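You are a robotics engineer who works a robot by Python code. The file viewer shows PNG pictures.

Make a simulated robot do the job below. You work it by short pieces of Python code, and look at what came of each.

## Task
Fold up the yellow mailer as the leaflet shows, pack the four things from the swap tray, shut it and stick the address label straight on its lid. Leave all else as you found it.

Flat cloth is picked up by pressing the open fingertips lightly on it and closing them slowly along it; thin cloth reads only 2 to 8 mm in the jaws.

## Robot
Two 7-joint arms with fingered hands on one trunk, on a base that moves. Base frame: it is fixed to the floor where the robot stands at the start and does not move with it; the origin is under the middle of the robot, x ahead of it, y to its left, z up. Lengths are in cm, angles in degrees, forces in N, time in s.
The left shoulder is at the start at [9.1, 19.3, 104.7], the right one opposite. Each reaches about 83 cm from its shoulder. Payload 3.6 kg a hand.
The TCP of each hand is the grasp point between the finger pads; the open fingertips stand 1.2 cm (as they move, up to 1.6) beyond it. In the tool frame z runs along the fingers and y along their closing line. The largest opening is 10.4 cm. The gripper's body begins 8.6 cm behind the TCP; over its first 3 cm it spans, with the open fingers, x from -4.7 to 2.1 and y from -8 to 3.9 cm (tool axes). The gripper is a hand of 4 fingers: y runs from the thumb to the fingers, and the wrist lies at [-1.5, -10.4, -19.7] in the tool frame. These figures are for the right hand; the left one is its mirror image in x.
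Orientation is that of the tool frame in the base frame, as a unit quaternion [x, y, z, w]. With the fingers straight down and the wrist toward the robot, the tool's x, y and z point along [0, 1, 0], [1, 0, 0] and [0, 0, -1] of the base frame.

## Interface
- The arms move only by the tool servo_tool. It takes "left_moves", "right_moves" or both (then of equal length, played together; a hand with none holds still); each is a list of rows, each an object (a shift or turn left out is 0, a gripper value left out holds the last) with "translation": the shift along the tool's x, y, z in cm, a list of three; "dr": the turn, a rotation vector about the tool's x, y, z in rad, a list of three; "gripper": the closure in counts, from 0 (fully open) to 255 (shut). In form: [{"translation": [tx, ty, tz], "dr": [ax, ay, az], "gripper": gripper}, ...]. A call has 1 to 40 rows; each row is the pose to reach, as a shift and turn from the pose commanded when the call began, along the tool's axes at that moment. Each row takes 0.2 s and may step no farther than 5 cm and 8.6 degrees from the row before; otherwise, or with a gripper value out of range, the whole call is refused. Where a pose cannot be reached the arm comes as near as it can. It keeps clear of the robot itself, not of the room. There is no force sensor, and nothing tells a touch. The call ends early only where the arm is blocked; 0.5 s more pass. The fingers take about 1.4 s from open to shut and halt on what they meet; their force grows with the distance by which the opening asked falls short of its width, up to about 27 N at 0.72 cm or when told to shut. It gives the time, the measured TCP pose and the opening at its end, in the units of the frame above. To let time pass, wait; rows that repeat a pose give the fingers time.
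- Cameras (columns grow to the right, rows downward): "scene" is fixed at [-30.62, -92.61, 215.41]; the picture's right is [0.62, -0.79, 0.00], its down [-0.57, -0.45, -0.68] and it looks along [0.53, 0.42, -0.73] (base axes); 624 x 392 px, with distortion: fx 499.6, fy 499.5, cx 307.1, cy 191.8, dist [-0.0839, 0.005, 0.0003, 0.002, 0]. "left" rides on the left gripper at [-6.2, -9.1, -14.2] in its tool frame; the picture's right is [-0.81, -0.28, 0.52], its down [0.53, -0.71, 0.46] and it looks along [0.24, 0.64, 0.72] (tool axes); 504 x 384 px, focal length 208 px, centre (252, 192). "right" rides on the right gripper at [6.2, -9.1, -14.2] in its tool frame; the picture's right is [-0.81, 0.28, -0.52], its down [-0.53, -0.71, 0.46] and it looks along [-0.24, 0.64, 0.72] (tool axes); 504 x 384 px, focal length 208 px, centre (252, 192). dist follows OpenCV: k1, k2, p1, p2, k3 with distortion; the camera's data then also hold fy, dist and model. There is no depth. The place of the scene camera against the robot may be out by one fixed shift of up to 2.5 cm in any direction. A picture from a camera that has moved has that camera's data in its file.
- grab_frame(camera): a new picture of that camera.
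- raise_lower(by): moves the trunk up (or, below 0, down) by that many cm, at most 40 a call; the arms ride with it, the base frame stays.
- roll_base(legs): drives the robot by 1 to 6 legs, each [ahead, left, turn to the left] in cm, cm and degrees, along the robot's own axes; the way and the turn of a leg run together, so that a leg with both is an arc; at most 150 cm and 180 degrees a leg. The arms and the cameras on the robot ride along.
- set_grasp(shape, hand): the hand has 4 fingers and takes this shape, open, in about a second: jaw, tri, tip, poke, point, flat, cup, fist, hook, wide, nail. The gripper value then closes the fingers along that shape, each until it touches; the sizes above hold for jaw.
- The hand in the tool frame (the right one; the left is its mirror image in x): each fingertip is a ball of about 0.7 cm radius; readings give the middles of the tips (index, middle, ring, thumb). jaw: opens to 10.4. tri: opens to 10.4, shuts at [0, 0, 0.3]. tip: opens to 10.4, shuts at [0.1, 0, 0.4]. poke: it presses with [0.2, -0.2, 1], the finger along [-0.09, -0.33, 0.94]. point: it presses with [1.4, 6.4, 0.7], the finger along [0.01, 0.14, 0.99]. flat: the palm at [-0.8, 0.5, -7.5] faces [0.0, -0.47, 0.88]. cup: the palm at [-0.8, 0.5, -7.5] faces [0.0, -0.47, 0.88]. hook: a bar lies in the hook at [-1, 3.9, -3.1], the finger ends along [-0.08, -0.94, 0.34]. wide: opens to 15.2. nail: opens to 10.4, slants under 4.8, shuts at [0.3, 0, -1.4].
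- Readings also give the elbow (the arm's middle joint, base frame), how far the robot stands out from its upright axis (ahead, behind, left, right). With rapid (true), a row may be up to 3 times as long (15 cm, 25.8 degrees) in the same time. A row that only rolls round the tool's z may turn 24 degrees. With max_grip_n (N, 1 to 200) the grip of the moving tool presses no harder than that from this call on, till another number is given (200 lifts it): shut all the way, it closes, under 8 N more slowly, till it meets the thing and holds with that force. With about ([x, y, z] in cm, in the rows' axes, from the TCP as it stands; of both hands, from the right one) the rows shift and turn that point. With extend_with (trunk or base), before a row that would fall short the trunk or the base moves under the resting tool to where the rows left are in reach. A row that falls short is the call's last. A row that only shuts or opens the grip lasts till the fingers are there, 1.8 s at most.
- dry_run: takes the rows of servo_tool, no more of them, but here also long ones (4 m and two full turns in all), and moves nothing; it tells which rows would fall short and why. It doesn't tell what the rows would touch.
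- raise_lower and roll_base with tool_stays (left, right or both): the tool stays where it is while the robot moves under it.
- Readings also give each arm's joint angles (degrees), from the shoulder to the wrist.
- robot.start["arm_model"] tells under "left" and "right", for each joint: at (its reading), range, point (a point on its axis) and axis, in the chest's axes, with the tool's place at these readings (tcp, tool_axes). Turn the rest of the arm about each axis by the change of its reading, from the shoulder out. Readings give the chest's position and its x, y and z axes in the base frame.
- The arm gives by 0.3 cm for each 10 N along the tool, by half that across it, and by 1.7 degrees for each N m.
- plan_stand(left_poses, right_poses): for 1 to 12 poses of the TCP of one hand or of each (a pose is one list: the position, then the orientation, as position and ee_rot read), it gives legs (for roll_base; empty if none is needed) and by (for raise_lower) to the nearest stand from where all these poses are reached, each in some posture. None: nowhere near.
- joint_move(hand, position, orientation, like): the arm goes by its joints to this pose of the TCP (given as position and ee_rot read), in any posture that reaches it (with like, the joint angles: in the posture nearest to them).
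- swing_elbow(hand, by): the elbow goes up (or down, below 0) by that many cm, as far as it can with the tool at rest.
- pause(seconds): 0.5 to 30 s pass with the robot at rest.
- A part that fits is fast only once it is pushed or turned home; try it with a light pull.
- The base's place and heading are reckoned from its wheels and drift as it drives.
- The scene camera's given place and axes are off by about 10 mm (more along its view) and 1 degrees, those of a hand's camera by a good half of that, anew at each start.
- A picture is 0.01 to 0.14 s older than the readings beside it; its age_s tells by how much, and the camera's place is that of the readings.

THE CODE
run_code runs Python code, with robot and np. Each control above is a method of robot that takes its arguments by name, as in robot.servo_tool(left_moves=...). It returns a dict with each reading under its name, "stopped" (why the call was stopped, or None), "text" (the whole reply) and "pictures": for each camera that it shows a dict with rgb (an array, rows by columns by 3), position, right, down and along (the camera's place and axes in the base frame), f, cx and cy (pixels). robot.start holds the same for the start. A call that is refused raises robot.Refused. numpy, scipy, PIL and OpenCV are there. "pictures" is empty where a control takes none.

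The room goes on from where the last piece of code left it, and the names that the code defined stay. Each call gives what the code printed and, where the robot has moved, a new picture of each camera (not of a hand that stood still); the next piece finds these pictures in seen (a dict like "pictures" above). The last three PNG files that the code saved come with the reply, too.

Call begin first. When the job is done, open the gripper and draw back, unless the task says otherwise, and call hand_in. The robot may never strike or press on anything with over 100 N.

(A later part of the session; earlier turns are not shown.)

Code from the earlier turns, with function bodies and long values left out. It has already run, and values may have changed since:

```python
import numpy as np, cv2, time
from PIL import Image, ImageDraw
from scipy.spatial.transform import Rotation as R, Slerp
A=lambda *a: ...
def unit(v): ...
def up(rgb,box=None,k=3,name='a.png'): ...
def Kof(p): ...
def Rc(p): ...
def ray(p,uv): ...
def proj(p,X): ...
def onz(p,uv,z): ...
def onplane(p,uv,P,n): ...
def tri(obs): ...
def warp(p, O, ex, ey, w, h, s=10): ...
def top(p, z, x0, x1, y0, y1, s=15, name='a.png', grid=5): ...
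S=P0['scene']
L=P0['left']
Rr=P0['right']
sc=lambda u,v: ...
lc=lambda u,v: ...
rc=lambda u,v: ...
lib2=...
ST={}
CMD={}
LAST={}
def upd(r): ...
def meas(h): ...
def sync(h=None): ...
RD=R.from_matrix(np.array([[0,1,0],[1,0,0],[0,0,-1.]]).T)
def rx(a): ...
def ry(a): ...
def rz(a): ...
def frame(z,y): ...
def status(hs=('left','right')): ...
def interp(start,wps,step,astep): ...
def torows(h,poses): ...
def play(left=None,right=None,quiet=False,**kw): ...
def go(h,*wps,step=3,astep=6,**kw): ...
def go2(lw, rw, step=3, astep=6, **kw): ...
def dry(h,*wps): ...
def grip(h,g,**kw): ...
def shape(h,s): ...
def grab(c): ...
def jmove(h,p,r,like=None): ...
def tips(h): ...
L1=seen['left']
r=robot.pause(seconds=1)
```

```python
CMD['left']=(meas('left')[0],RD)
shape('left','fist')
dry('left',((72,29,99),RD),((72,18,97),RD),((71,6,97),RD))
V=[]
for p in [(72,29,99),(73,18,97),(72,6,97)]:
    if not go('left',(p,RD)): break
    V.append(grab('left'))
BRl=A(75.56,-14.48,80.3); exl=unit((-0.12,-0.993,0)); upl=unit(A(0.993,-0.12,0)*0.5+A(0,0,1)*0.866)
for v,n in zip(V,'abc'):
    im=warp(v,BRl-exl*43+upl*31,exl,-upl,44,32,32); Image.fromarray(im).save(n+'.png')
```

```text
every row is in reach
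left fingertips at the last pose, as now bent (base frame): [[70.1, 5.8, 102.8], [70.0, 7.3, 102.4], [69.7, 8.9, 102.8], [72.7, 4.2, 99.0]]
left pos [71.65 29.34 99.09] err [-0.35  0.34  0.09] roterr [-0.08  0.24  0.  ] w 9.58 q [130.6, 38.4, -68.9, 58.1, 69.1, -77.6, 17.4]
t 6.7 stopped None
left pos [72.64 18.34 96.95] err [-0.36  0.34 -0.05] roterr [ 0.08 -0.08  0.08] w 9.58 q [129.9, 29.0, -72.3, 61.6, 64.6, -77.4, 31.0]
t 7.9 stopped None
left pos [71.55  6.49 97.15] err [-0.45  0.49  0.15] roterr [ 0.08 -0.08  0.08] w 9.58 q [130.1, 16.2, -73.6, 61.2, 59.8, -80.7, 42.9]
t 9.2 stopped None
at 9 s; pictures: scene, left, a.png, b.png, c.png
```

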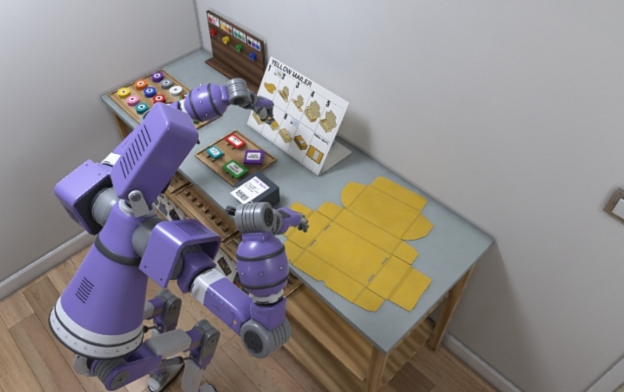

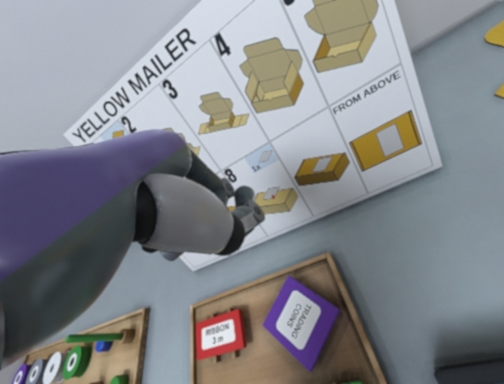

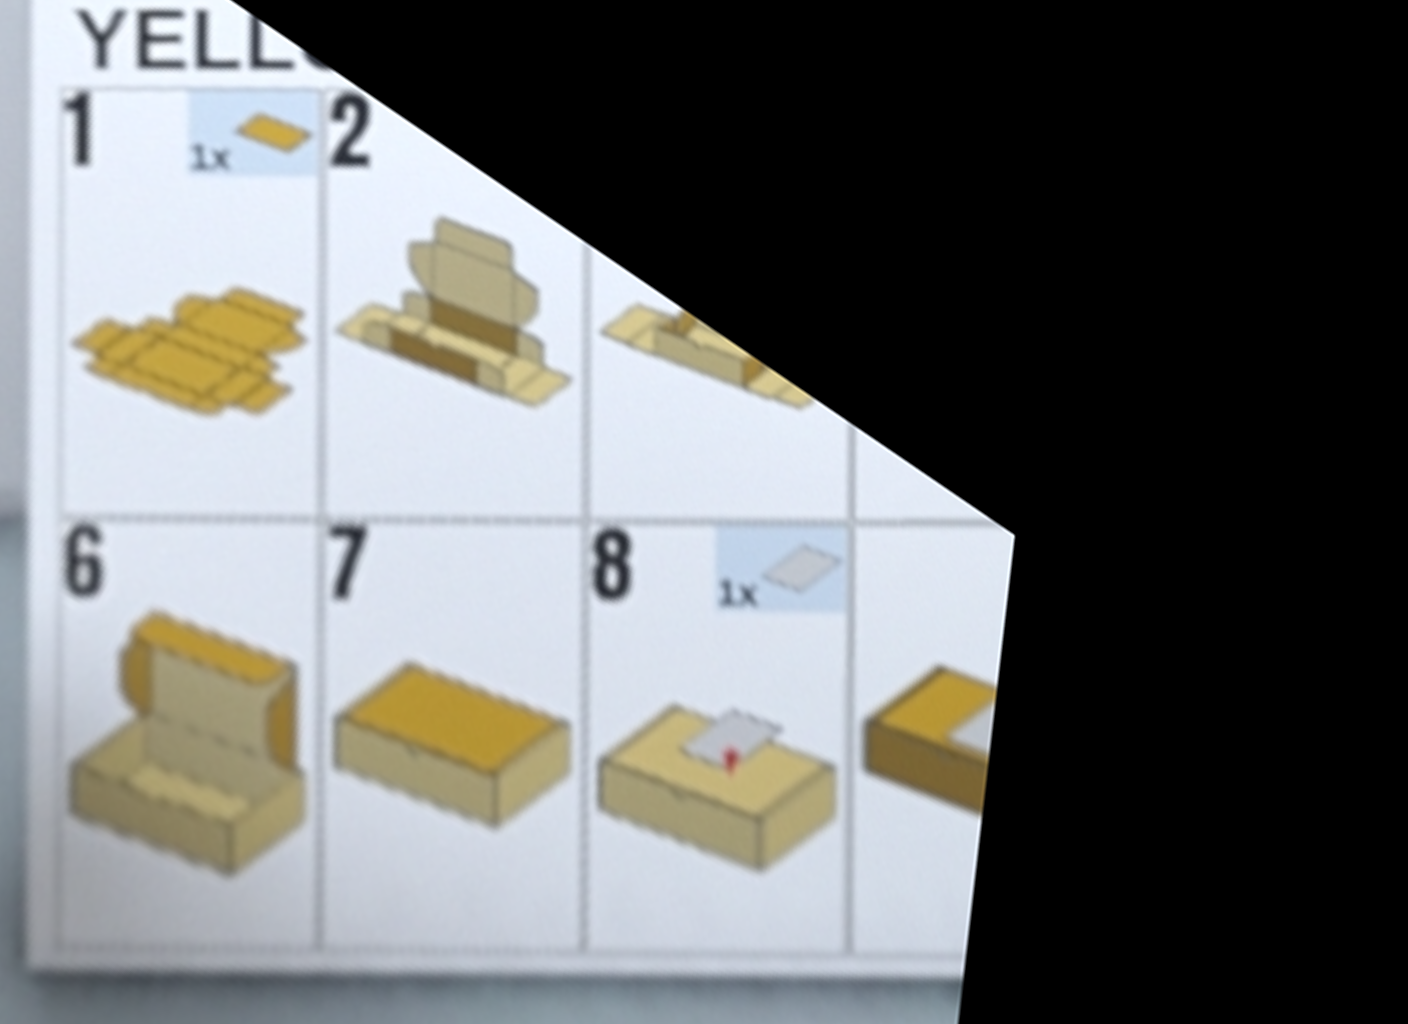

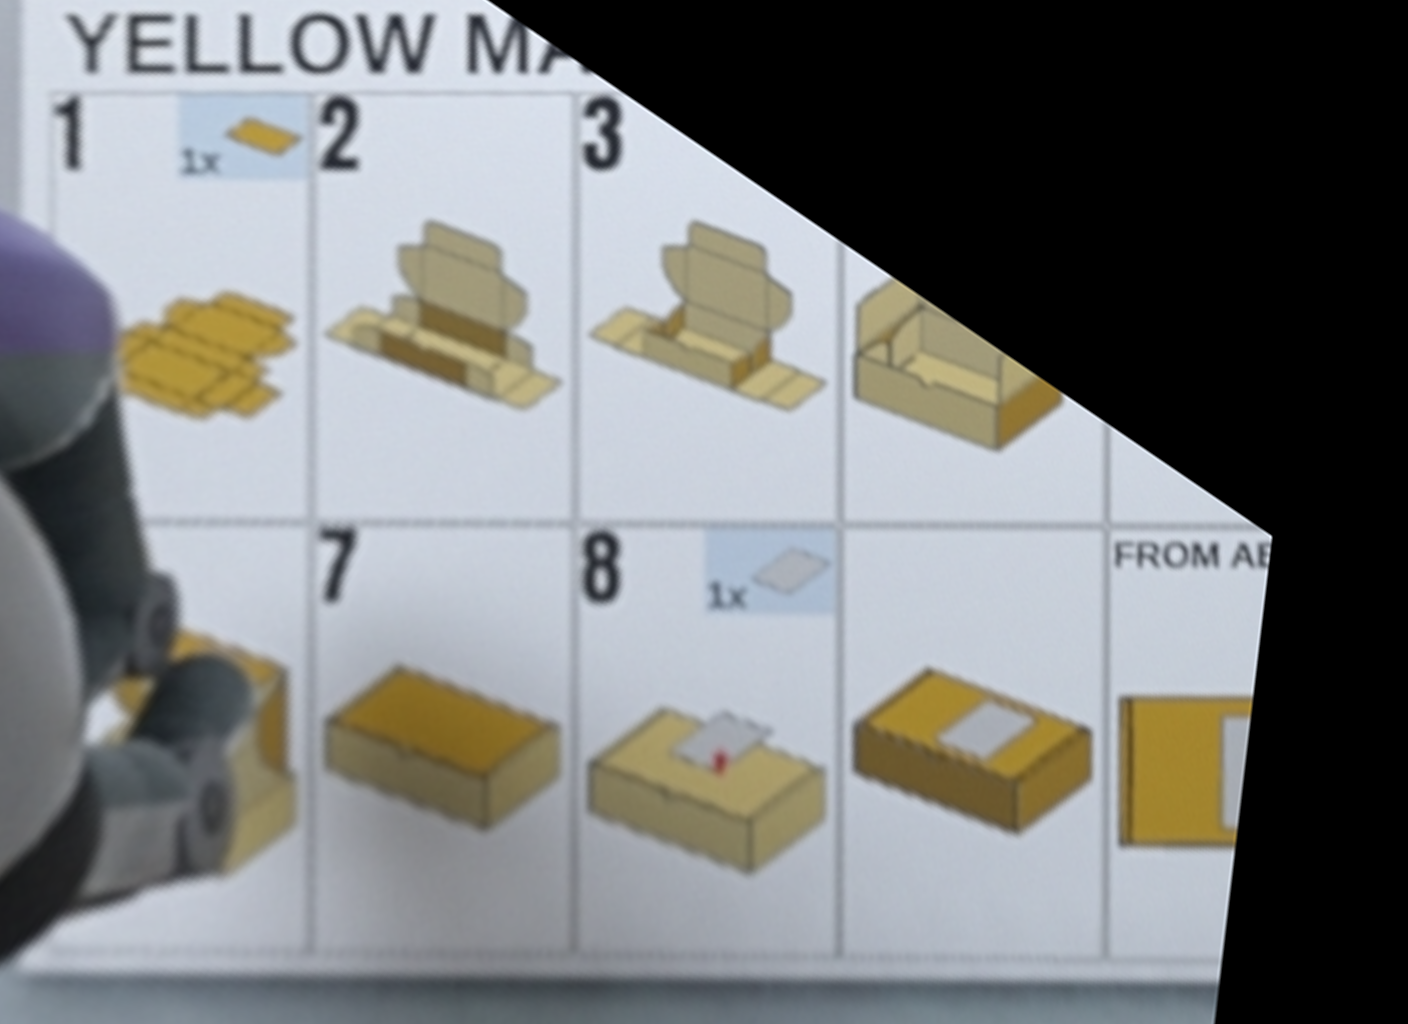

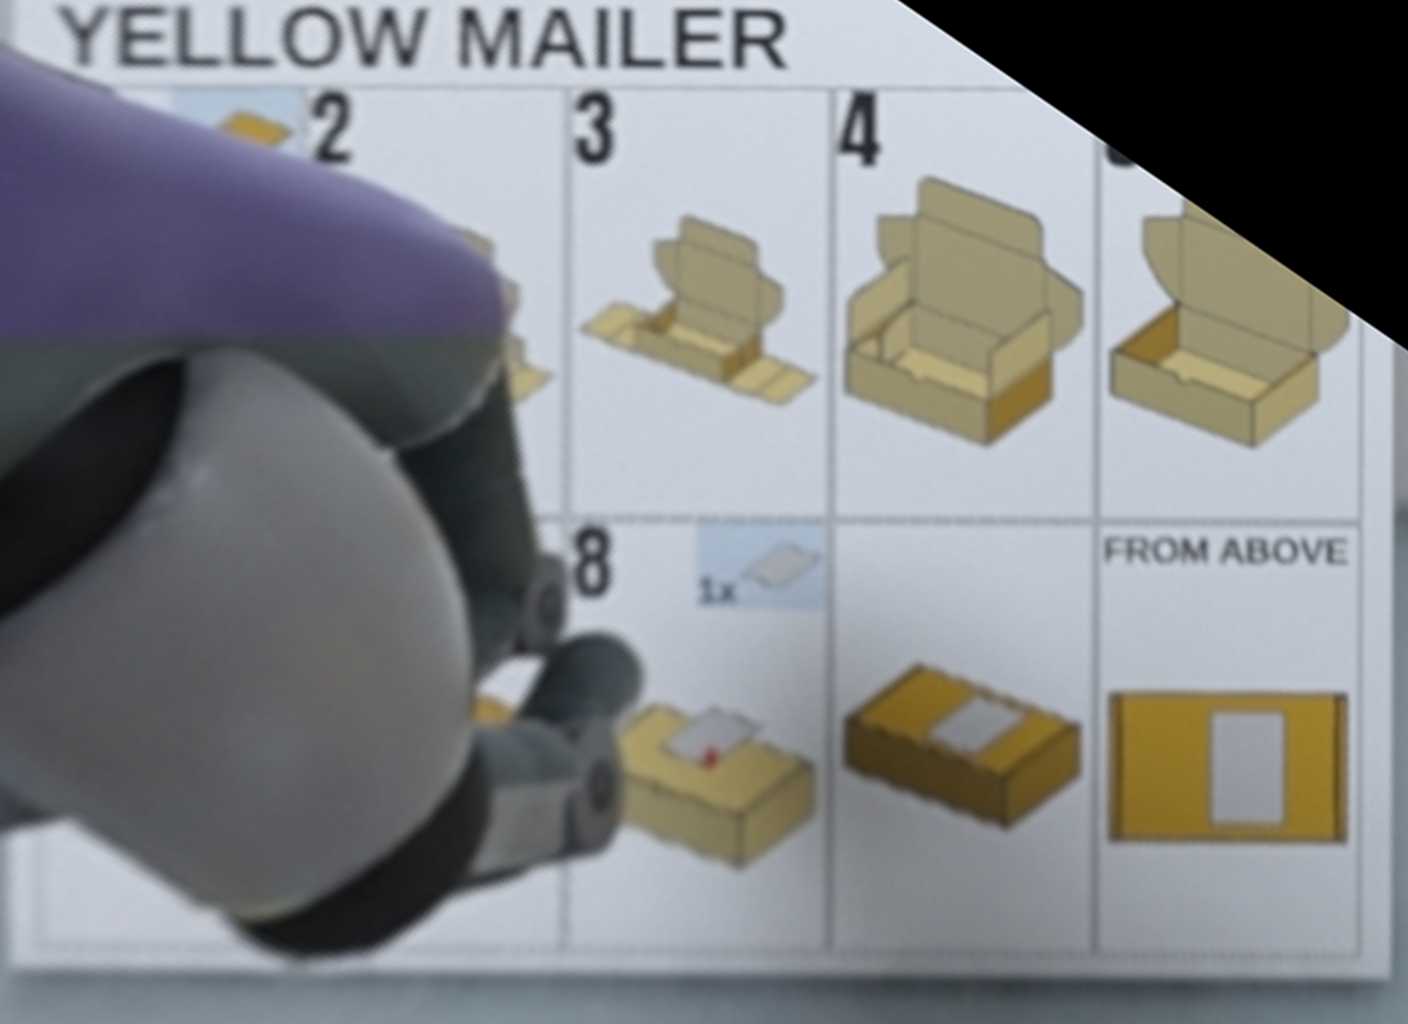

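```python
CMD['left']=(CMD['left'][0]+A(-0.35,0.4,0),RD)
go('left',((60,10,106),RD),((42,22,108),RD))
r=upd(robot.raise_lower(by=10)); print(r['text'])
r=upd(robot.roll_base(legs=[[0,0,-7.2],[0,-36,0]])); print(r['text'])
sync()
```

```text
left pos [ 41.72  22.06 108.17] err [-0.28  0.06  0.17] roterr [-0.08 -0.24  0.  ] w 9.58 q [144.0, 63.6, -57.9, 126.5, 92.6, -107.1, 61.0]
t 12.4 stopped None
time: 14.2
left_position: [41.99, 22.01, 117.92]
left_ee_rot: [0.707, 0.707, 0.0, 0.001]
left_gripper_width: 9.58
left_shape: fist
left_fingertips: [[-0.55, -0.47, -5.82], [0.96, -0.71, -5.72], [2.55, -1.05, -6.34], [-1.97, 1.83, -1.9]]
left_joint angles: [127.0, 56.8, -44.0, 122.4, 86.6, -115.1, 58.3]
left_elbow: [25.83, 44.08, 118.42]
right_position: [28.93, -38.2, 118.95]
right_ee_rot: [0.707, 0.707, -0.001, 0.0]
right_gripper_width: 10.37
right_shape: jaw
right_fingertips: [[0.58, 5.79, 0.34], [-1.14, 5.91, 0.35], [-2.78, 5.95, 0.04], [-0.03, -5.88, 0.33]]
right_joint angles: [3.1, 84.9, 92.9, 123.1, 104.7, -115.1, 31.3]
right_elbow: [7.54, -50.43, 114.22]
trunk travel left (down, up): [-37.5, 16.1]
robot x, y, heading: [-0.16, -0.14, -0.2]
stands out: [46.3, 26.7, 51.9, 56.9]
chest position: [5.72, -0.0, 115.08]
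chest axes: [[0.8644, 0.0, -0.5028], [0.0, 1.0, 0.0], [0.5028, 0.0, 0.8644]]
time: 18.6
left_position: [39.9, -18.54, 118.07]
left_ee_rot: [0.749, 0.663, -0.001, 0.001]
left_gripper_width: 9.58
left_shape: fist
left_fingertips: [[-0.55, -0.47, -5.82], [0.96, -0.71, -5.72], [2.55, -1.05, -6.34], [-1.97, 1.83, -1.9]]
left_joint angles: [127.1, 56.9, -44.0, 122.4, 86.6, -115.0, 58.3]
left_elbow: [26.64, 5.35, 118.3]
right_position: [19.79, -76.73, 119.04]
right_ee_rot: [0.748, 0.664, 0.001, -0.001]
right_gripper_width: 10.37
right_shape: jaw
right_fingertips: [[0.58, 5.79, 0.34], [-1.14, 5.91, 0.35], [-2.78, 5.95, 0.04], [-0.03, -5.88, 0.33]]
right_joint angles: [3.2, 85.1, 93.0, 123.0, 104.8, -115.2, 31.3]
right_elbow: [-3.11, -86.88, 114.49]
trunk travel left (down, up): [-37.3, 16.3]
robot x, y, heading: [-4.07, -35.59, -6.6]
stands out: [46.3, 26.7, 52.0, 56.9]
chest position: [1.24, -36.06, 115.0]
chest axes: [[0.8582, -0.1032, -0.5029], [0.1193, 0.9929, -0.0003], [0.4993, -0.0597, 0.8644]]
at 19 s; pictures: scene, right, left
```

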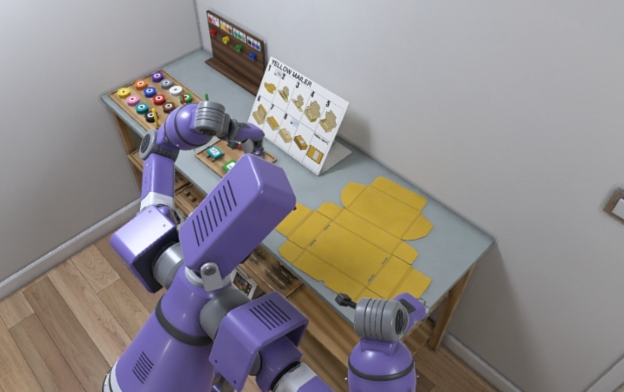

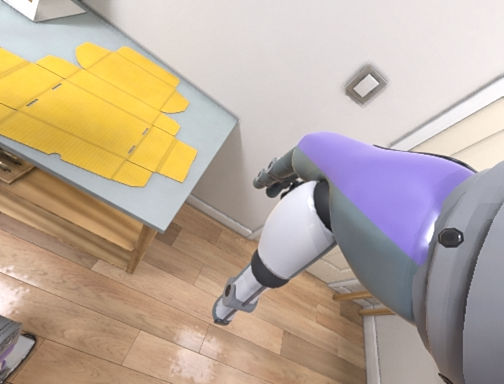

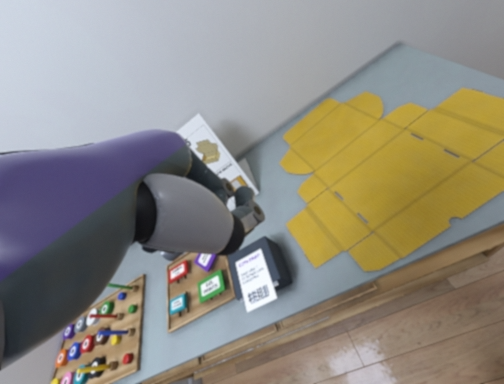

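```python
lib3=r'''
GW=rz(7.2)
def convpic(p):
    q=dict(p)
    for k in ('position','right','down','along'): q[k]=GW.apply(np.array(p[k],float))
    return q
def upd(r):
    for k,v in r.items():
        if k in ('pictures','text'): continue
        if k.endswith('_position') or k.endswith('_elbow') or k=='chest position': v=GW.apply(A(v))
        elif k.endswith('_ee_rot'): v=(GW*R.from_quat(v)).as_quat()
        elif k=='chest axes': v=GW.apply(A(v))
        ST[k]=v
    for c,p in r.get('pictures',{}).items(): LAST[c]=convpic(p)
    return r
def grab(c):
    r=robot.grab_frame(camera=c); upd(r); p=LAST[c]
    if c!='scene': p['tcp']=meas(c)
    p['cam']=c; p['hands']={h:(meas(h),A(ST[h+'_fingertips'])) for h in ('left','right')}
    return p
def jmove(h,p,r,like=None):
    kw={} if like is None else {'like':[float(x) for x in like]}
    o=upd(robot.joint_move(hand=h,position=[float(x) for x in GW.inv().apply(A(p))],orientation=[float(x) for x in (GW.inv()*r).as_quat()],**kw))
    CMD[h]=(A(p),r)
    if o['stopped']: print('STOPPED',o['stopped']); sync(h)
    status((h,)); return o
AM=robot.start['arm_model']
def fk(h,q,chest=None,full=False):
    m=AM[h]; Rm=np.eye(3); t=np.zeros(3); pts=[];axs=[]
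    for i in range(7):
        P=A(m['point'][i]); a=unit(m['axis'][i])
        pts.append(Rm@P+t); axs.append(Rm@a)
        Ri=R.from_rotvec(a*np.radians(q[i]-m['at'][i])).as_matrix()
        t=t+Rm@(P-Ri@P); Rm=Rm@Ri
    p=Rm@A(m['tcp'])+t; Rt=Rm@A(m['tool_axes']).T
    cp,ca=chest if chest is not None else (A(ST['chest position']),A(ST['chest axes']).T)
    if full: return cp+ca@p,R.from_matrix(ca@Rt),cp+np.array(pts)@ca.T,np.array(axs)@ca.T
    return cp+ca@p,R.from_matrix(ca@Rt)
def ik(h,p,r,q0=None,chest=None,it=60):
    q=A(ST[h+'_joint angles']) if q0 is None else A(q0).copy(); rg=A(AM[h]['range']); mid=rg.mean(1); half=(rg[:,1]-rg[:,0])/2
    for k in range(it):
        pp,rr,pts,axs=fk(h,q,chest,True)
        e=np.r_[A(p)-pp,(r*rr.inv()).as_rotvec()*20]
        J=np.r_[np.cross(axs,pp-pts).T,axs.T*20]
        Jp=J.T@np.linalg.inv(J@J.T+4*np.eye(6))
        u=(q-mid)/half
        dq=Jp@e+(np.eye(7)-np.linalg.pinv(J)@J)@(-0.3*u**5)*(k<it-10)
        dq*=min(1,0.25/max(1e-9,np.abs(dq).max()))
        q=np.clip(q+np.degrees(dq),rg[:,0],rg[:,1])
    pp,rr=fk(h,q,chest)
    return q,np.linalg.norm(A(p)-pp),np.degrees((r*rr.inv()).magnitude())
'''
open('lib3.py','w').write(lib3); exec(lib3)
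upd(robot.pause(seconds=0.5)); sync()
for h in ('left','right'):
    print(meas(h)[0],fk(h,ST[h+'_joint angles'])[0])
print(ST['chest position'])
shape('left','nail');shape('right','nail')
dry('left',((48,-24,100),RD)); dry('right',((48,-48,100),RD))
```

```text
[ 41.9  -13.43 118.08] [ 41.85 -13.41 118.  ]
[ 29.26 -73.68 119.04] [ 29.07 -73.64 118.99]
[  5.74 -35.66 115.  ]
every row is in reach
left fingertips at the last pose, as now bent (base frame): [[50.5, -30.5, 99.8], [44.4, -28.9, 104.7], [44.3, -27.3, 105.6], [38.8, -29.1, 99.9]]
every row is in reach
right fingertips at the last pose, as now bent (base frame): [[47.3, -54.4, 99.7], [41.0, -54.5, 104.6], [40.5, -56.0, 105.3], [35.6, -52.9, 99.7]]
at 21 s; pictures: scene
```

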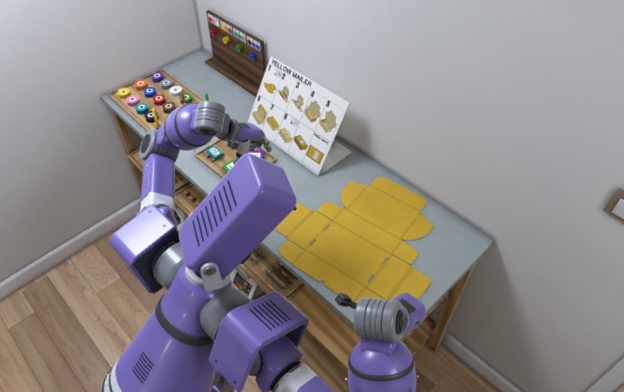

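```python
go2([((48,-14,104),RD)],[((48,-58,104),RD)])
CAL=[]
CAL+= [grab('left'),grab('right')]
print(ST['chest position'],ST['left_elbow'],ST['right_elbow'])
top(CAL[0],80.5,35,100,-70,0,15,'a.png');top(CAL[1],80.5,35,100,-70,0,15,'b.png')
```

```text
left pos [ 47.94 -14.22 103.88] err [-0.06 -0.22 -0.12] roterr [-0.16 -0.01  0.23] w 9.76 q [112.8, 63.7, -60.8, 127.7, 68.5, -91.7, 58.8]
right pos [ 47.72 -58.06 103.9 ] err [-0.28 -0.06 -0.1 ] roterr [-0.18  0.31 -0.09] w 10.43 q [-23.4, 112.7, 69.0, 127.8, 76.3, -73.8, 62.9]
t 26.0 stopped None
[  5.77 -35.7  114.94] [ 23.6   10.49 113.14] [ 20.04 -82.52 122.13]
at 27 s; pictures: scene, right, left, a.png, b.png
```

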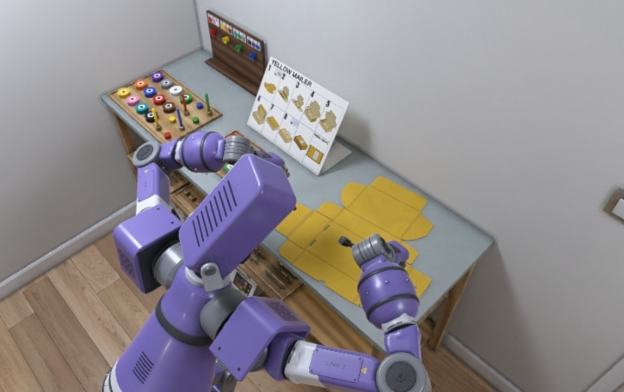

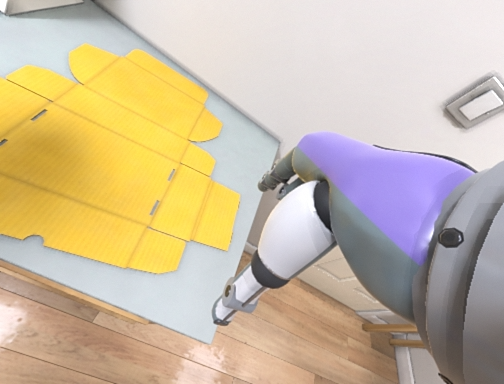

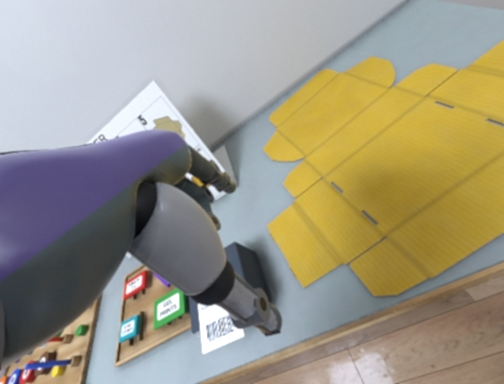

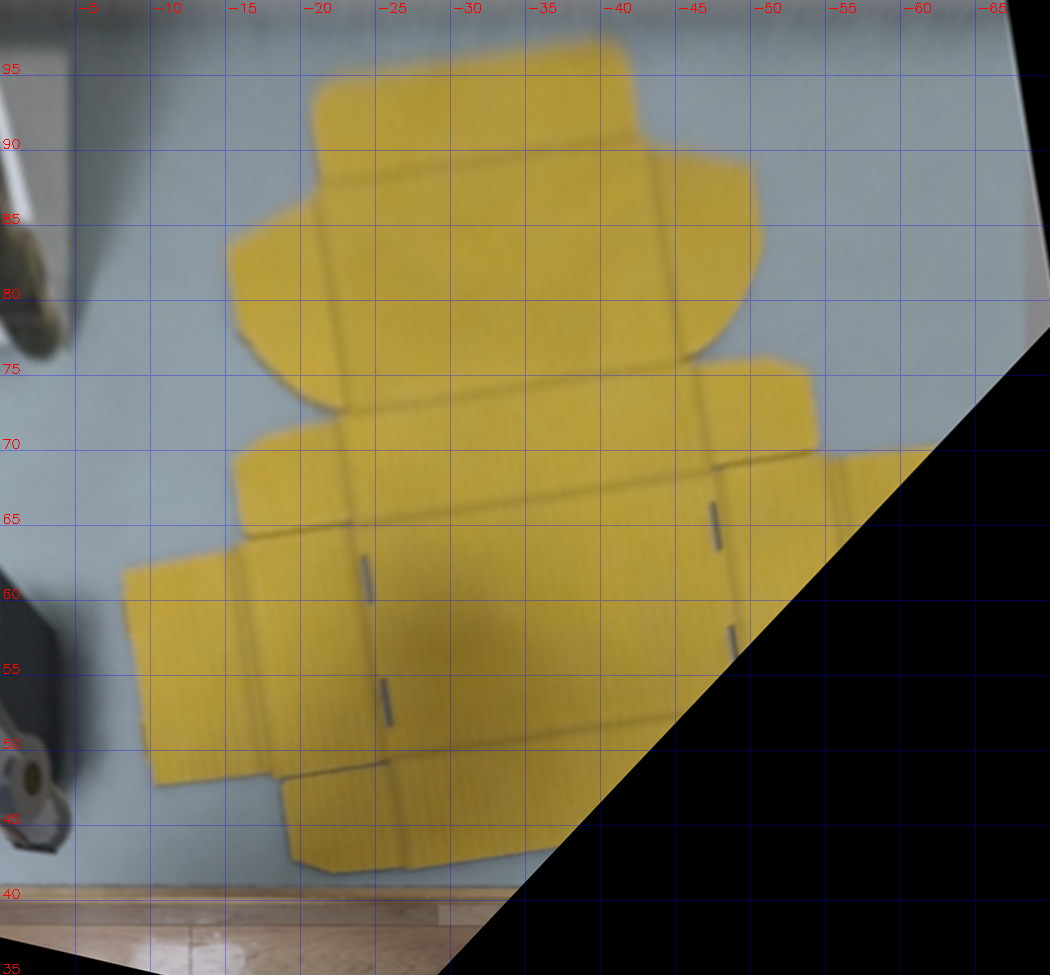

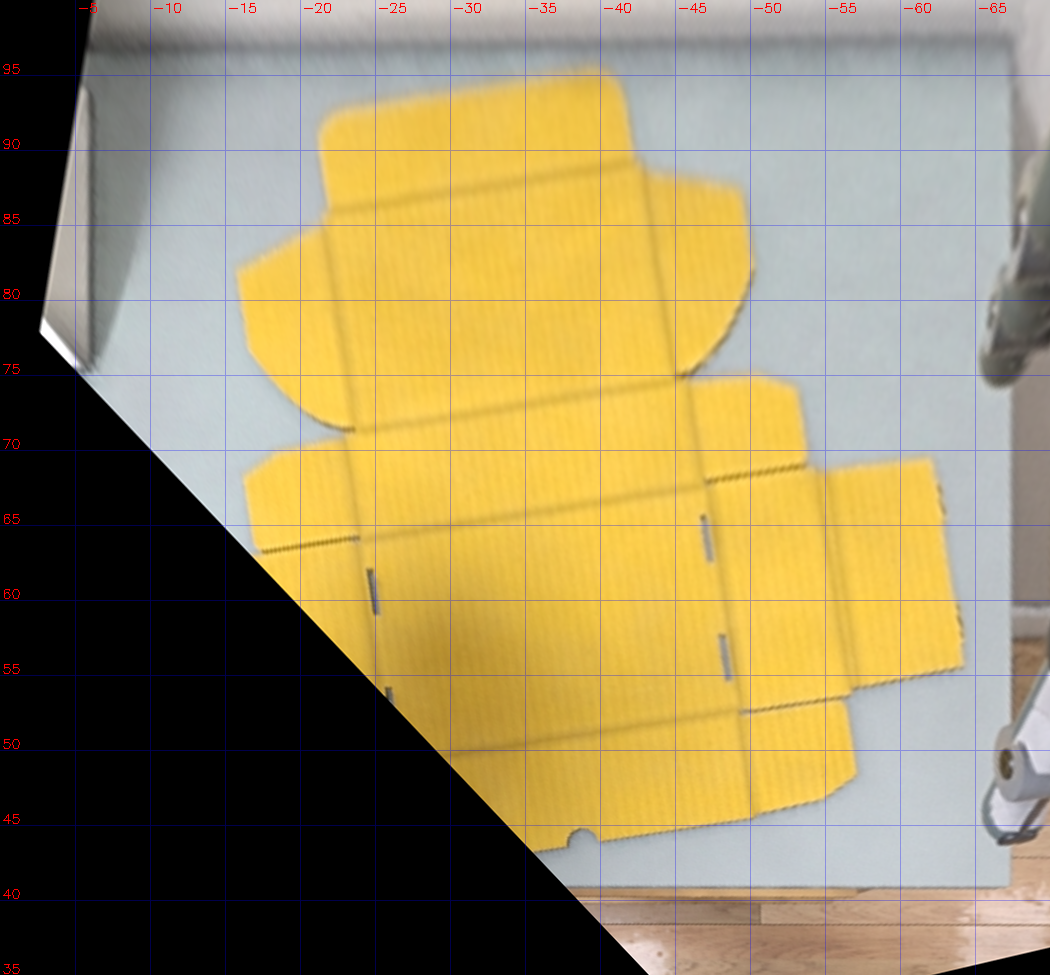

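```python
LP=[((55,-18,98),rz(-25)*RD),((62,-18,100),rz(-55)*RD),((52,-25,98),ry(-20)*RD),((60,-24,96),ry(15)*RD),((55,-20,100),rx(-20)*rz(-20)*RD)]
mir=lambda p,r,y0=-36:(A(p[0],2*y0-p[1],p[2]),R.from_matrix(np.diag([1,-1,1.])@r.as_matrix()@np.diag([-1,1,1.])))
go('right',((46,-62,106),RD),quiet=True)
for p,r in LP:
    print(ik('left',p,r))
    if not go('left',(p,r),quiet=True): break
    robot.pause(seconds=0.5); CAL.append(grab('left')); print(meas('left')[0]-CMD['left'][0])
go('left',((46,-10,106),RD),quiet=True)
for p,r in LP:
    p,r=mir(p,r)
    if not go('right',(p,r),quiet=True): break
    robot.pause(seconds=0.5); CAL.append(grab('right')); print(meas('right')[0]-CMD['right'][0])
go('right',((46,-62,106),RD))
def mosaic(ims,cols,name='a.png',k=1):
    ims=[np.asarray(i['rgb'] if isinstance(i,dict) else i,np.uint8) for i in ims]
    h=max(i.shape[0] for i in ims);w=max(i.shape[1] for i in ims);rows=(len(ims)+cols-1)//cols
    M=np.zeros((rows*h,cols*w,3),np.uint8)
    for j,i in enumerate(ims): M[j//cols*h:j//cols*h+i.shape[0],j%cols*w:j%cols*w+i.shape[1]]=i
    up(M,None,k,name)
mosaic(CAL,3)
```

```text
(array([107.77,  55.96, -67.06, 110.23,  70.8 , -71.12,  27.95]), np.float64(1.4210854715202004e-14), np.float64(1.5612152166869088e-14))
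[ 0.23  0.12 -0.16]
(array([110.05,  41.87, -61.25,  76.42,  92.07, -75.38, -24.33]), np.float64(3.552713678800501e-15), np.float64(1.8322740861239673e-14))
[ 0.   -0.04 -0.01]
(array([107.99,  47.49, -79.13, 133.96,  28.6 , -89.66,  81.45]), np.float64(2.5618982671915014e-14), np.float64(2.879634517256369e-14))
[0.1  0.01 0.13]
(array([119.94,  32.82, -83.07,  85.53,  71.91, -83.22,  52.3 ]), np.float64(1.464821375527116e-14), np.float64(3.9637981728961005e-14))
[ 0.03 -0.16 -0.09]
(array([ 95.13,  58.79, -53.1 , 110.2 ,  77.7 , -61.52,  32.76]), np.float64(2.929642751054232e-14), np.float64(3.23530825278781e-14))
[ 0.07 -0.01  0.01]
[ 0.07  0.11 -0.46]
[ 0.01 -0.13 -0.04]
[-0.05 -0.15  0.02]
[-0.05 -0.02  0.06]
[-0.09 -0.15  0.02]
right pos [ 46.04 -61.75 106.04] err [0.04 0.25 0.04] roterr [ 0.08  0.09 -0.02] w 10.43 q [-27.8, 103.9, 80.4, 128.5, 79.7, -79.5, 53.8]
t 60.9 stopped None
at 61 s; pictures: scene, right, left, a.png
```

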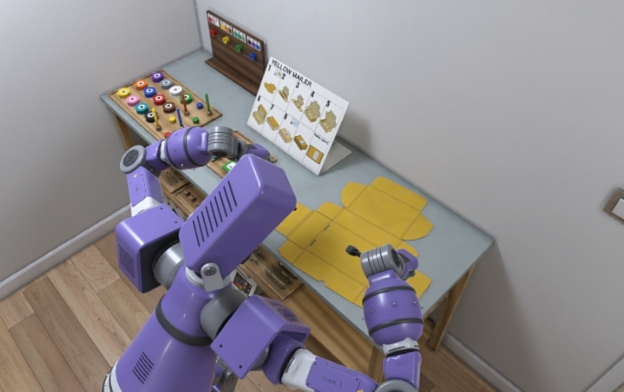

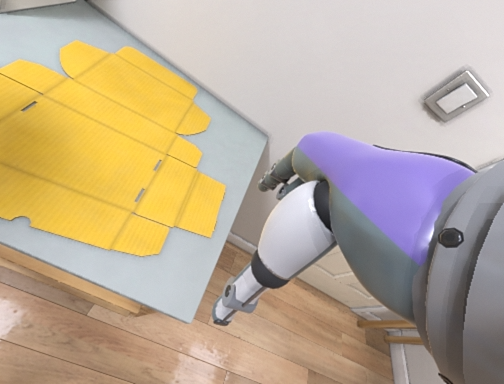

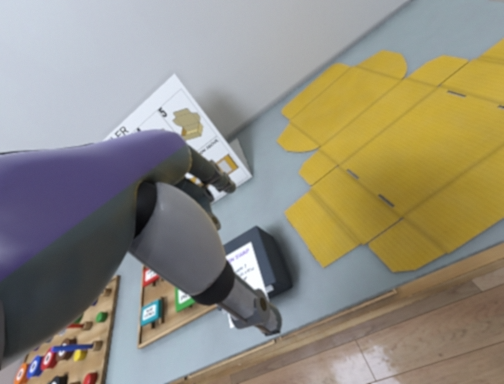

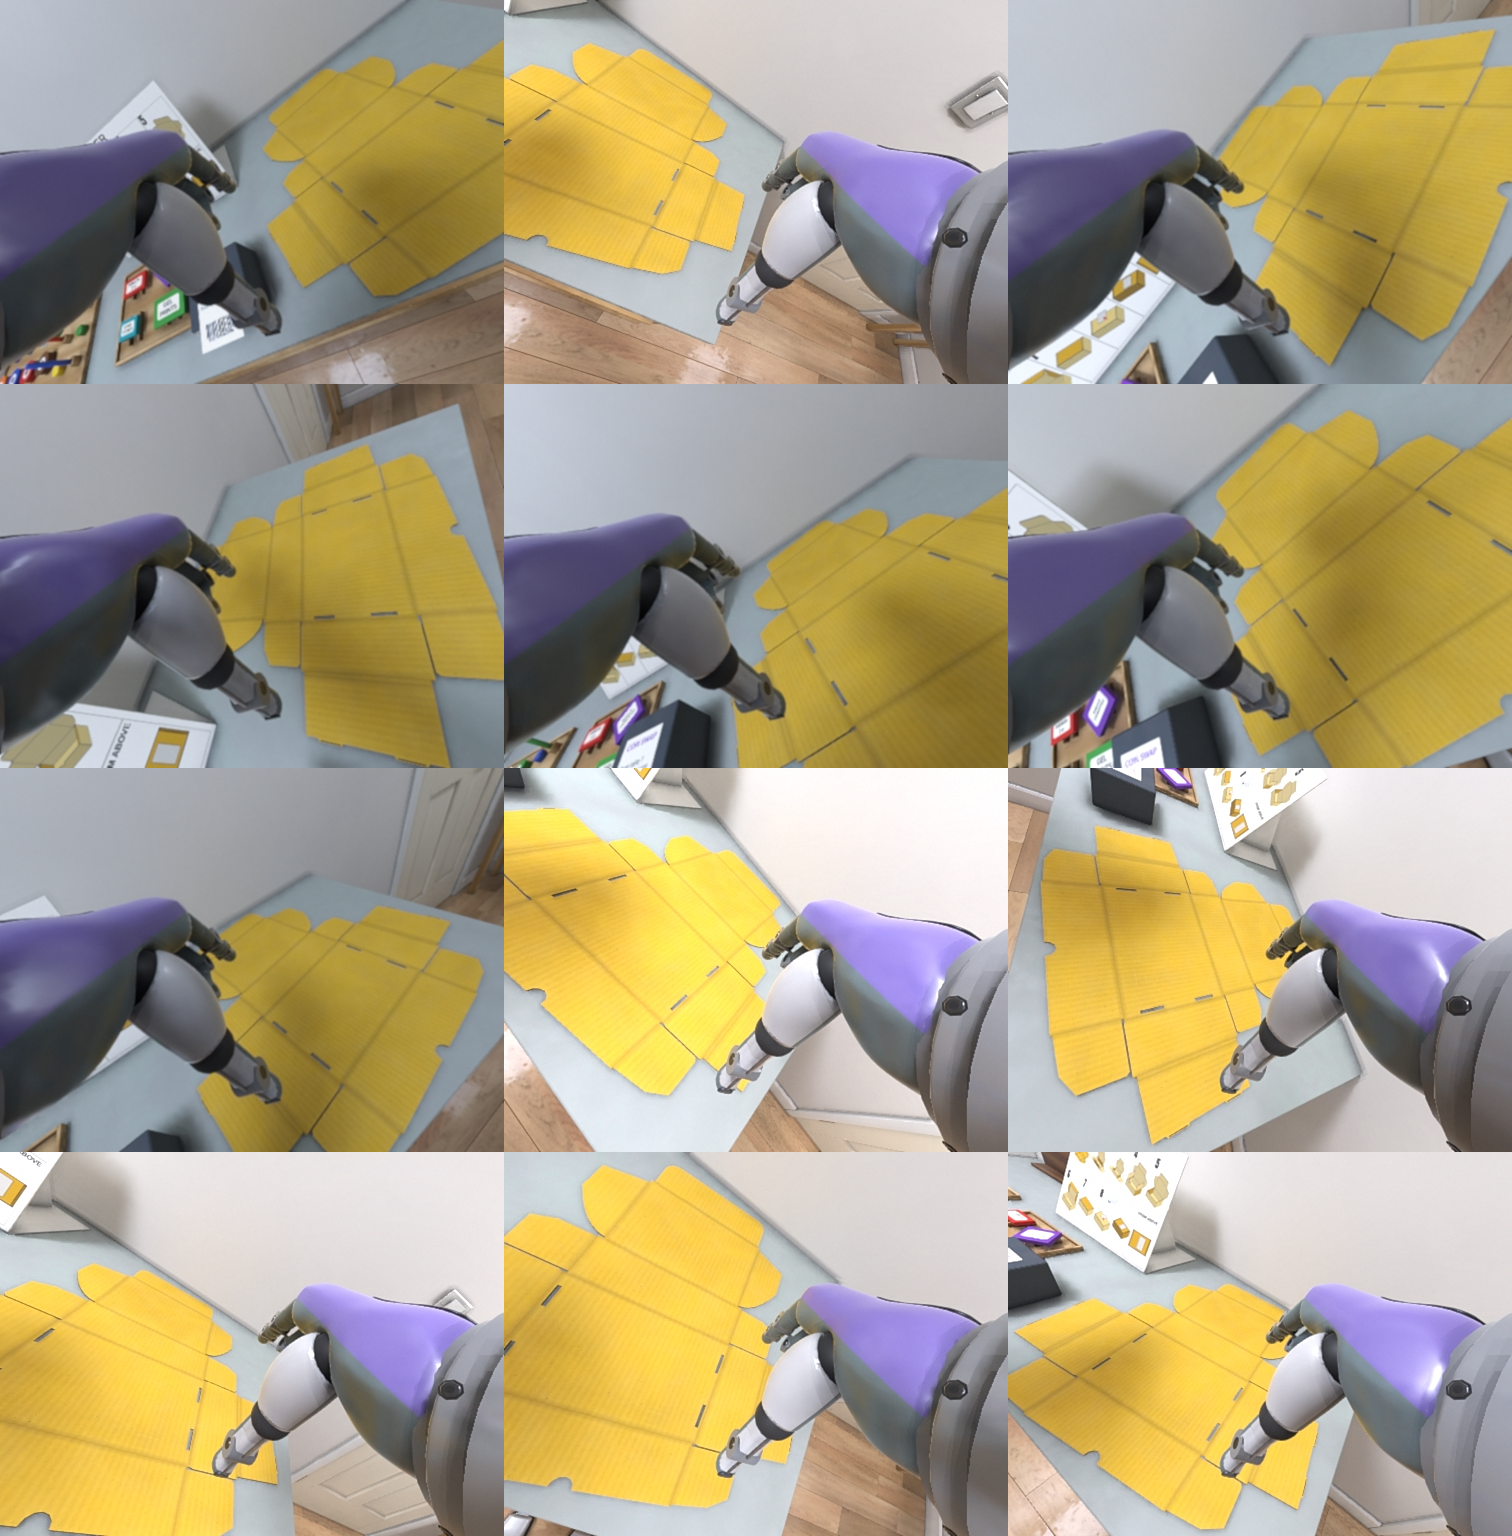

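```python
from scipy.optimize import least_squares
import pickle
def yel(im):
    f=im.astype(np.float32)+1; return np.clip((1-f[...,2]/f[...,0]+0.05)/0.65,0,1)
# landmarks picked in the top view of CAL[1] (px at 15/cm)
lm_px=[(372,591),(707,538),(725,657),(582,832),(857,772),(963,666),(932,459),(798,385),(742,188),(612,70),(324,116),(237,269),(244,478),(327,224),(640,165),(848,694),(680,376),(806,466)]
LM=np.array([(100-v/15,-u/15,80.5) for u,v in lm_px])
ref={}
def patch(p,X,hw,s=12): return warp(p,X+A(hw,hw,0),(0,-1,0),(-1,0,0),2*hw,2*hw,s)
refs=[(CAL[1],X) for X in LM]
for u,v in [(386,703),(156,785),(123,570),(293,860),(281,780)]:
    X=A(100-v/15,-u/15,80.5); refs.append((CAL[0],X))
LM=np.array([x for _,x in refs])
def match(cams,LMc):
    obs=[]
    for j,(rp,X) in enumerate(refs):
        T=yel(patch(rp,X,2.0))
        for i,p in enumerate(cams):
            uv=proj(p,LMc[j])[0]
            if not(np.isfinite(uv).all() and 8<uv[0]<496 and 8<uv[1]<376): continue
            I=yel(patch(p,LMc[j],4.0))
            m=cv2.matchTemplate(I,T,cv2.TM_CCOEFF_NORMED); _,mx,_,(a,b)=cv2.minMaxLoc(m)
            if mx<(0.9 if j not in(0,1,2,18) else 0.7) or a in(0,m.shape[1]-1) or b in(0,m.shape[0]-1): continue
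            da=0.5*(m[b,a-1]-m[b,a+1])/(m[b,a-1]-2*m[b,a]+m[b,a+1]); db=0.5*(m[b-1,a]-m[b+1,a])/(m[b-1,a]-2*m[b,a]+m[b+1,a])
            Xm=LMc[j]+A(-(b+db-24)/12,-(a+da-24)/12,0)
            obs.append((i,j,proj(p,Xm)[0]))
    return obs
def corr(p,c):
    q=dict(p); M=Rc(p).T
    q['position']=p['position']+M@c[:3]; M2=M@R.from_rotvec(np.radians(c[3:6])).as_matrix()
    q['right'],q['down'],q['along']=M2.T
    if len(c)>6: q['f']=p['f']*(1+c[6]/100)
    return q
obs=match(CAL,LM); print(len(obs))
def res(x,obs):
    cc={'left':x[:6],'right':x[6:12]}; z=x[12]; P=x[13:].reshape(-1,2)
    cams=[corr(p,cc[p['cam']]) for p in CAL]
    r=[proj(cams[i],A(*P[j],z))[0]-uv for i,j,uv in obs]
    return np.r_[np.ravel(r),x[:12]*0.7]
x0=np.r_[np.zeros(12),80.5,LM[:,:2].ravel()]
sol=least_squares(res,x0,args=(obs,),loss='soft_l1'); x=sol.x
rr=res(x,obs)[:-12].reshape(-1,2)
print(x[:13],np.median(np.linalg.norm(rr,axis=1)))
for i in range(len(CAL)):
    k=[n for n,o in enumerate(obs) if o[0]==i]; print(i,len(k),rr[k].mean(0),np.abs(rr[k]).max())
```

```text
197
[ 0.6  -0.16  1.08  0.06 -0.    0.24  0.45 -0.16  0.18 -0.13 -0.15  0.54 80.28] 0.42939521273411396
0 15 [-0.05  0.11] 0.5843082500804826
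1 18 [-0.03 -0.29] 0.8123673044123052
2 18 [-0.38  0.53] 6.599904686630566
3 18 [0.1  0.07] 3.990576758364085
4 13 [0.33 0.05] 0.5644576563506689
5 11 [0.12 0.11] 0.6487693537732184
6 20 [-0.66 -0.09] 6.6496278105319675
7 18 [ 0.11 -0.13] 5.8845107066344156
8 19 [-0.03  0.24] 1.547274954259649
9 15 [-0.11  0.31] 0.9362603374945593
10 15 [0.32 0.35] 1.0363232681203556
11 17 [ 0.02 -0.18] 1.6419171182789114
at 61 s; pictures: none, as the robot has not moved
```

```python
CC={'left':x[:6].copy(),'right':x[6:12].copy(),'scene':np.zeros(6)}
ZB=x[12]; LM2=np.c_[x[13:].reshape(-1,2),np.full(len(LM),ZB)]
CALc=[corr(p,CC[p['cam']]) for p in CAL]
Sraw=grab('scene')
# scene: match
refs2=[]
ob=[]
for j,(rp,X) in enumerate(refs):
    T=yel(patch(rp,X,2.0)); Xs=LM2[j]+A(0,0,2.0)
    I=yel(patch(Sraw,Xs,5.0)); m=cv2.matchTemplate(I,T,cv2.TM_CCOEFF_NORMED); _,mx,_,(a,b)=cv2.minMaxLoc(m)
    d=A(-(b-36)/12,-(a-36)/12,0); 
    if mx>0.85: ob.append((j,proj(Sraw,Xs+d)[0])); print(j,round(mx,2),d)
s2=least_squares(lambda c:np.r_[np.ravel([proj(corr(Sraw,c),LM2[j])[0]-uv for j,uv in ob]),c[:3]*0.15,c[3:]*0.3],np.zeros(6),loss='soft_l1')
print(s2.x,np.abs(s2.fun).max()); CC['scene']=s2.x
def upd(r):
    for k,v in r.items():
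        if k in ('pictures','text'): continue
        if k.endswith('_position') or k.endswith('_elbow') or k=='chest position': v=GW.apply(A(v))
        elif k.endswith('_ee_rot'): v=(GW*R.from_quat(v)).as_quat()
        elif k=='chest axes': v=GW.apply(A(v))
        ST[k]=v
    for c,p in r.get('pictures',{}).items(): LAST[c]=corr(convpic(p),CC[c])
    return r
sl=LM2[[0,1,2,18]]; print(sl)
cen=sl.mean(0); vv=unit((sl[0]+sl[3])-(sl[1]+sl[2])); uu=np.cross(vv,(0,0,1)); print(cen,uu,np.degrees(np.arctan2(uu[1],uu[0])))
def bview(p,cen,uu,u0,u1,v0,v1,s=24):
    vv=np.cross((0,0,1),uu); return warp(p,cen+uu*u1+vv*v1,-vv,-uu,v1-v0,u1-u0,s)
def gridim(im,u0,u1,v0,v1,s=24,g=2):
    ov=im.copy()
    for u in np.arange(np.ceil(u0/g)*g,u1,g):
        y=int(round((u1-u)*s)); cv2.line(ov,(0,y),(im.shape[1],y),(0,0,255),1)
        for t in (im,ov): cv2.putText(t,'%g'%u,(2,y-2),0,0.45,(255,0,0),1)
    for v in np.arange(np.ceil(v0/g)*g,v1,g):
        y=int(round((v1-v)*s)); cv2.line(ov,(y,0),(y,im.shape[0]),(0,0,255),1)
        for t in (im,ov): cv2.putText(t,'%g'%v,(y+2,12),0,0.45,(255,0,0),1)
    return cv2.addWeighted(im,0.8,ov,0.2,0)
Image.fromarray(gridim(bview(CALc[1],cen,uu,-18,40,-30,30),-18,40,-30,30)).save('a.png')
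Image.fromarray(gridim(bview(CALc[8],cen,uu,-16,16,-30,2,44),-16,16,-30,2,44,1)).save('b.png')
```

```text
3 0.98 [-0.42  0.58  0.  ]
6 1.0 [-0.25  0.75  0.  ]
7 0.98 [-0.08  0.75  0.  ]
8 1.0 [-0.25  0.58  0.  ]
9 1.0 [-0.17  0.67  0.  ]
10 1.0 [0.   0.83 0.  ]
11 0.99 [-0.17  0.83  0.  ]
12 0.98 [-0.17  0.83  0.  ]
13 0.99 [-0.08  0.75  0.  ]
14 1.0 [-0.25  0.58  0.  ]
16 0.98 [-0.33  0.5   0.  ]
18 0.86 [-0.17  0.5   0.  ]
19 0.98 [-0.08 -1.25  0.  ]
20 0.97 [0.17 0.   0.  ]
21 0.97 [-0.5   0.67  0.  ]
22 0.98 [-0.33  0.83  0.  ]
[ 1.94  0.04  0.78 -0.47 -0.44  0.25] 3.7029599975855376
[[ 61.54 -24.51  80.28]
 [ 64.83 -47.24  80.28]
 [ 56.8  -48.41  80.28]
 [ 53.45 -25.88  80.28]]
[ 59.16 -36.51  80.28] [ 0.99  0.15 -0.  ] 8.346182435933809
at 63 s; pictures: a.png, b.png
```

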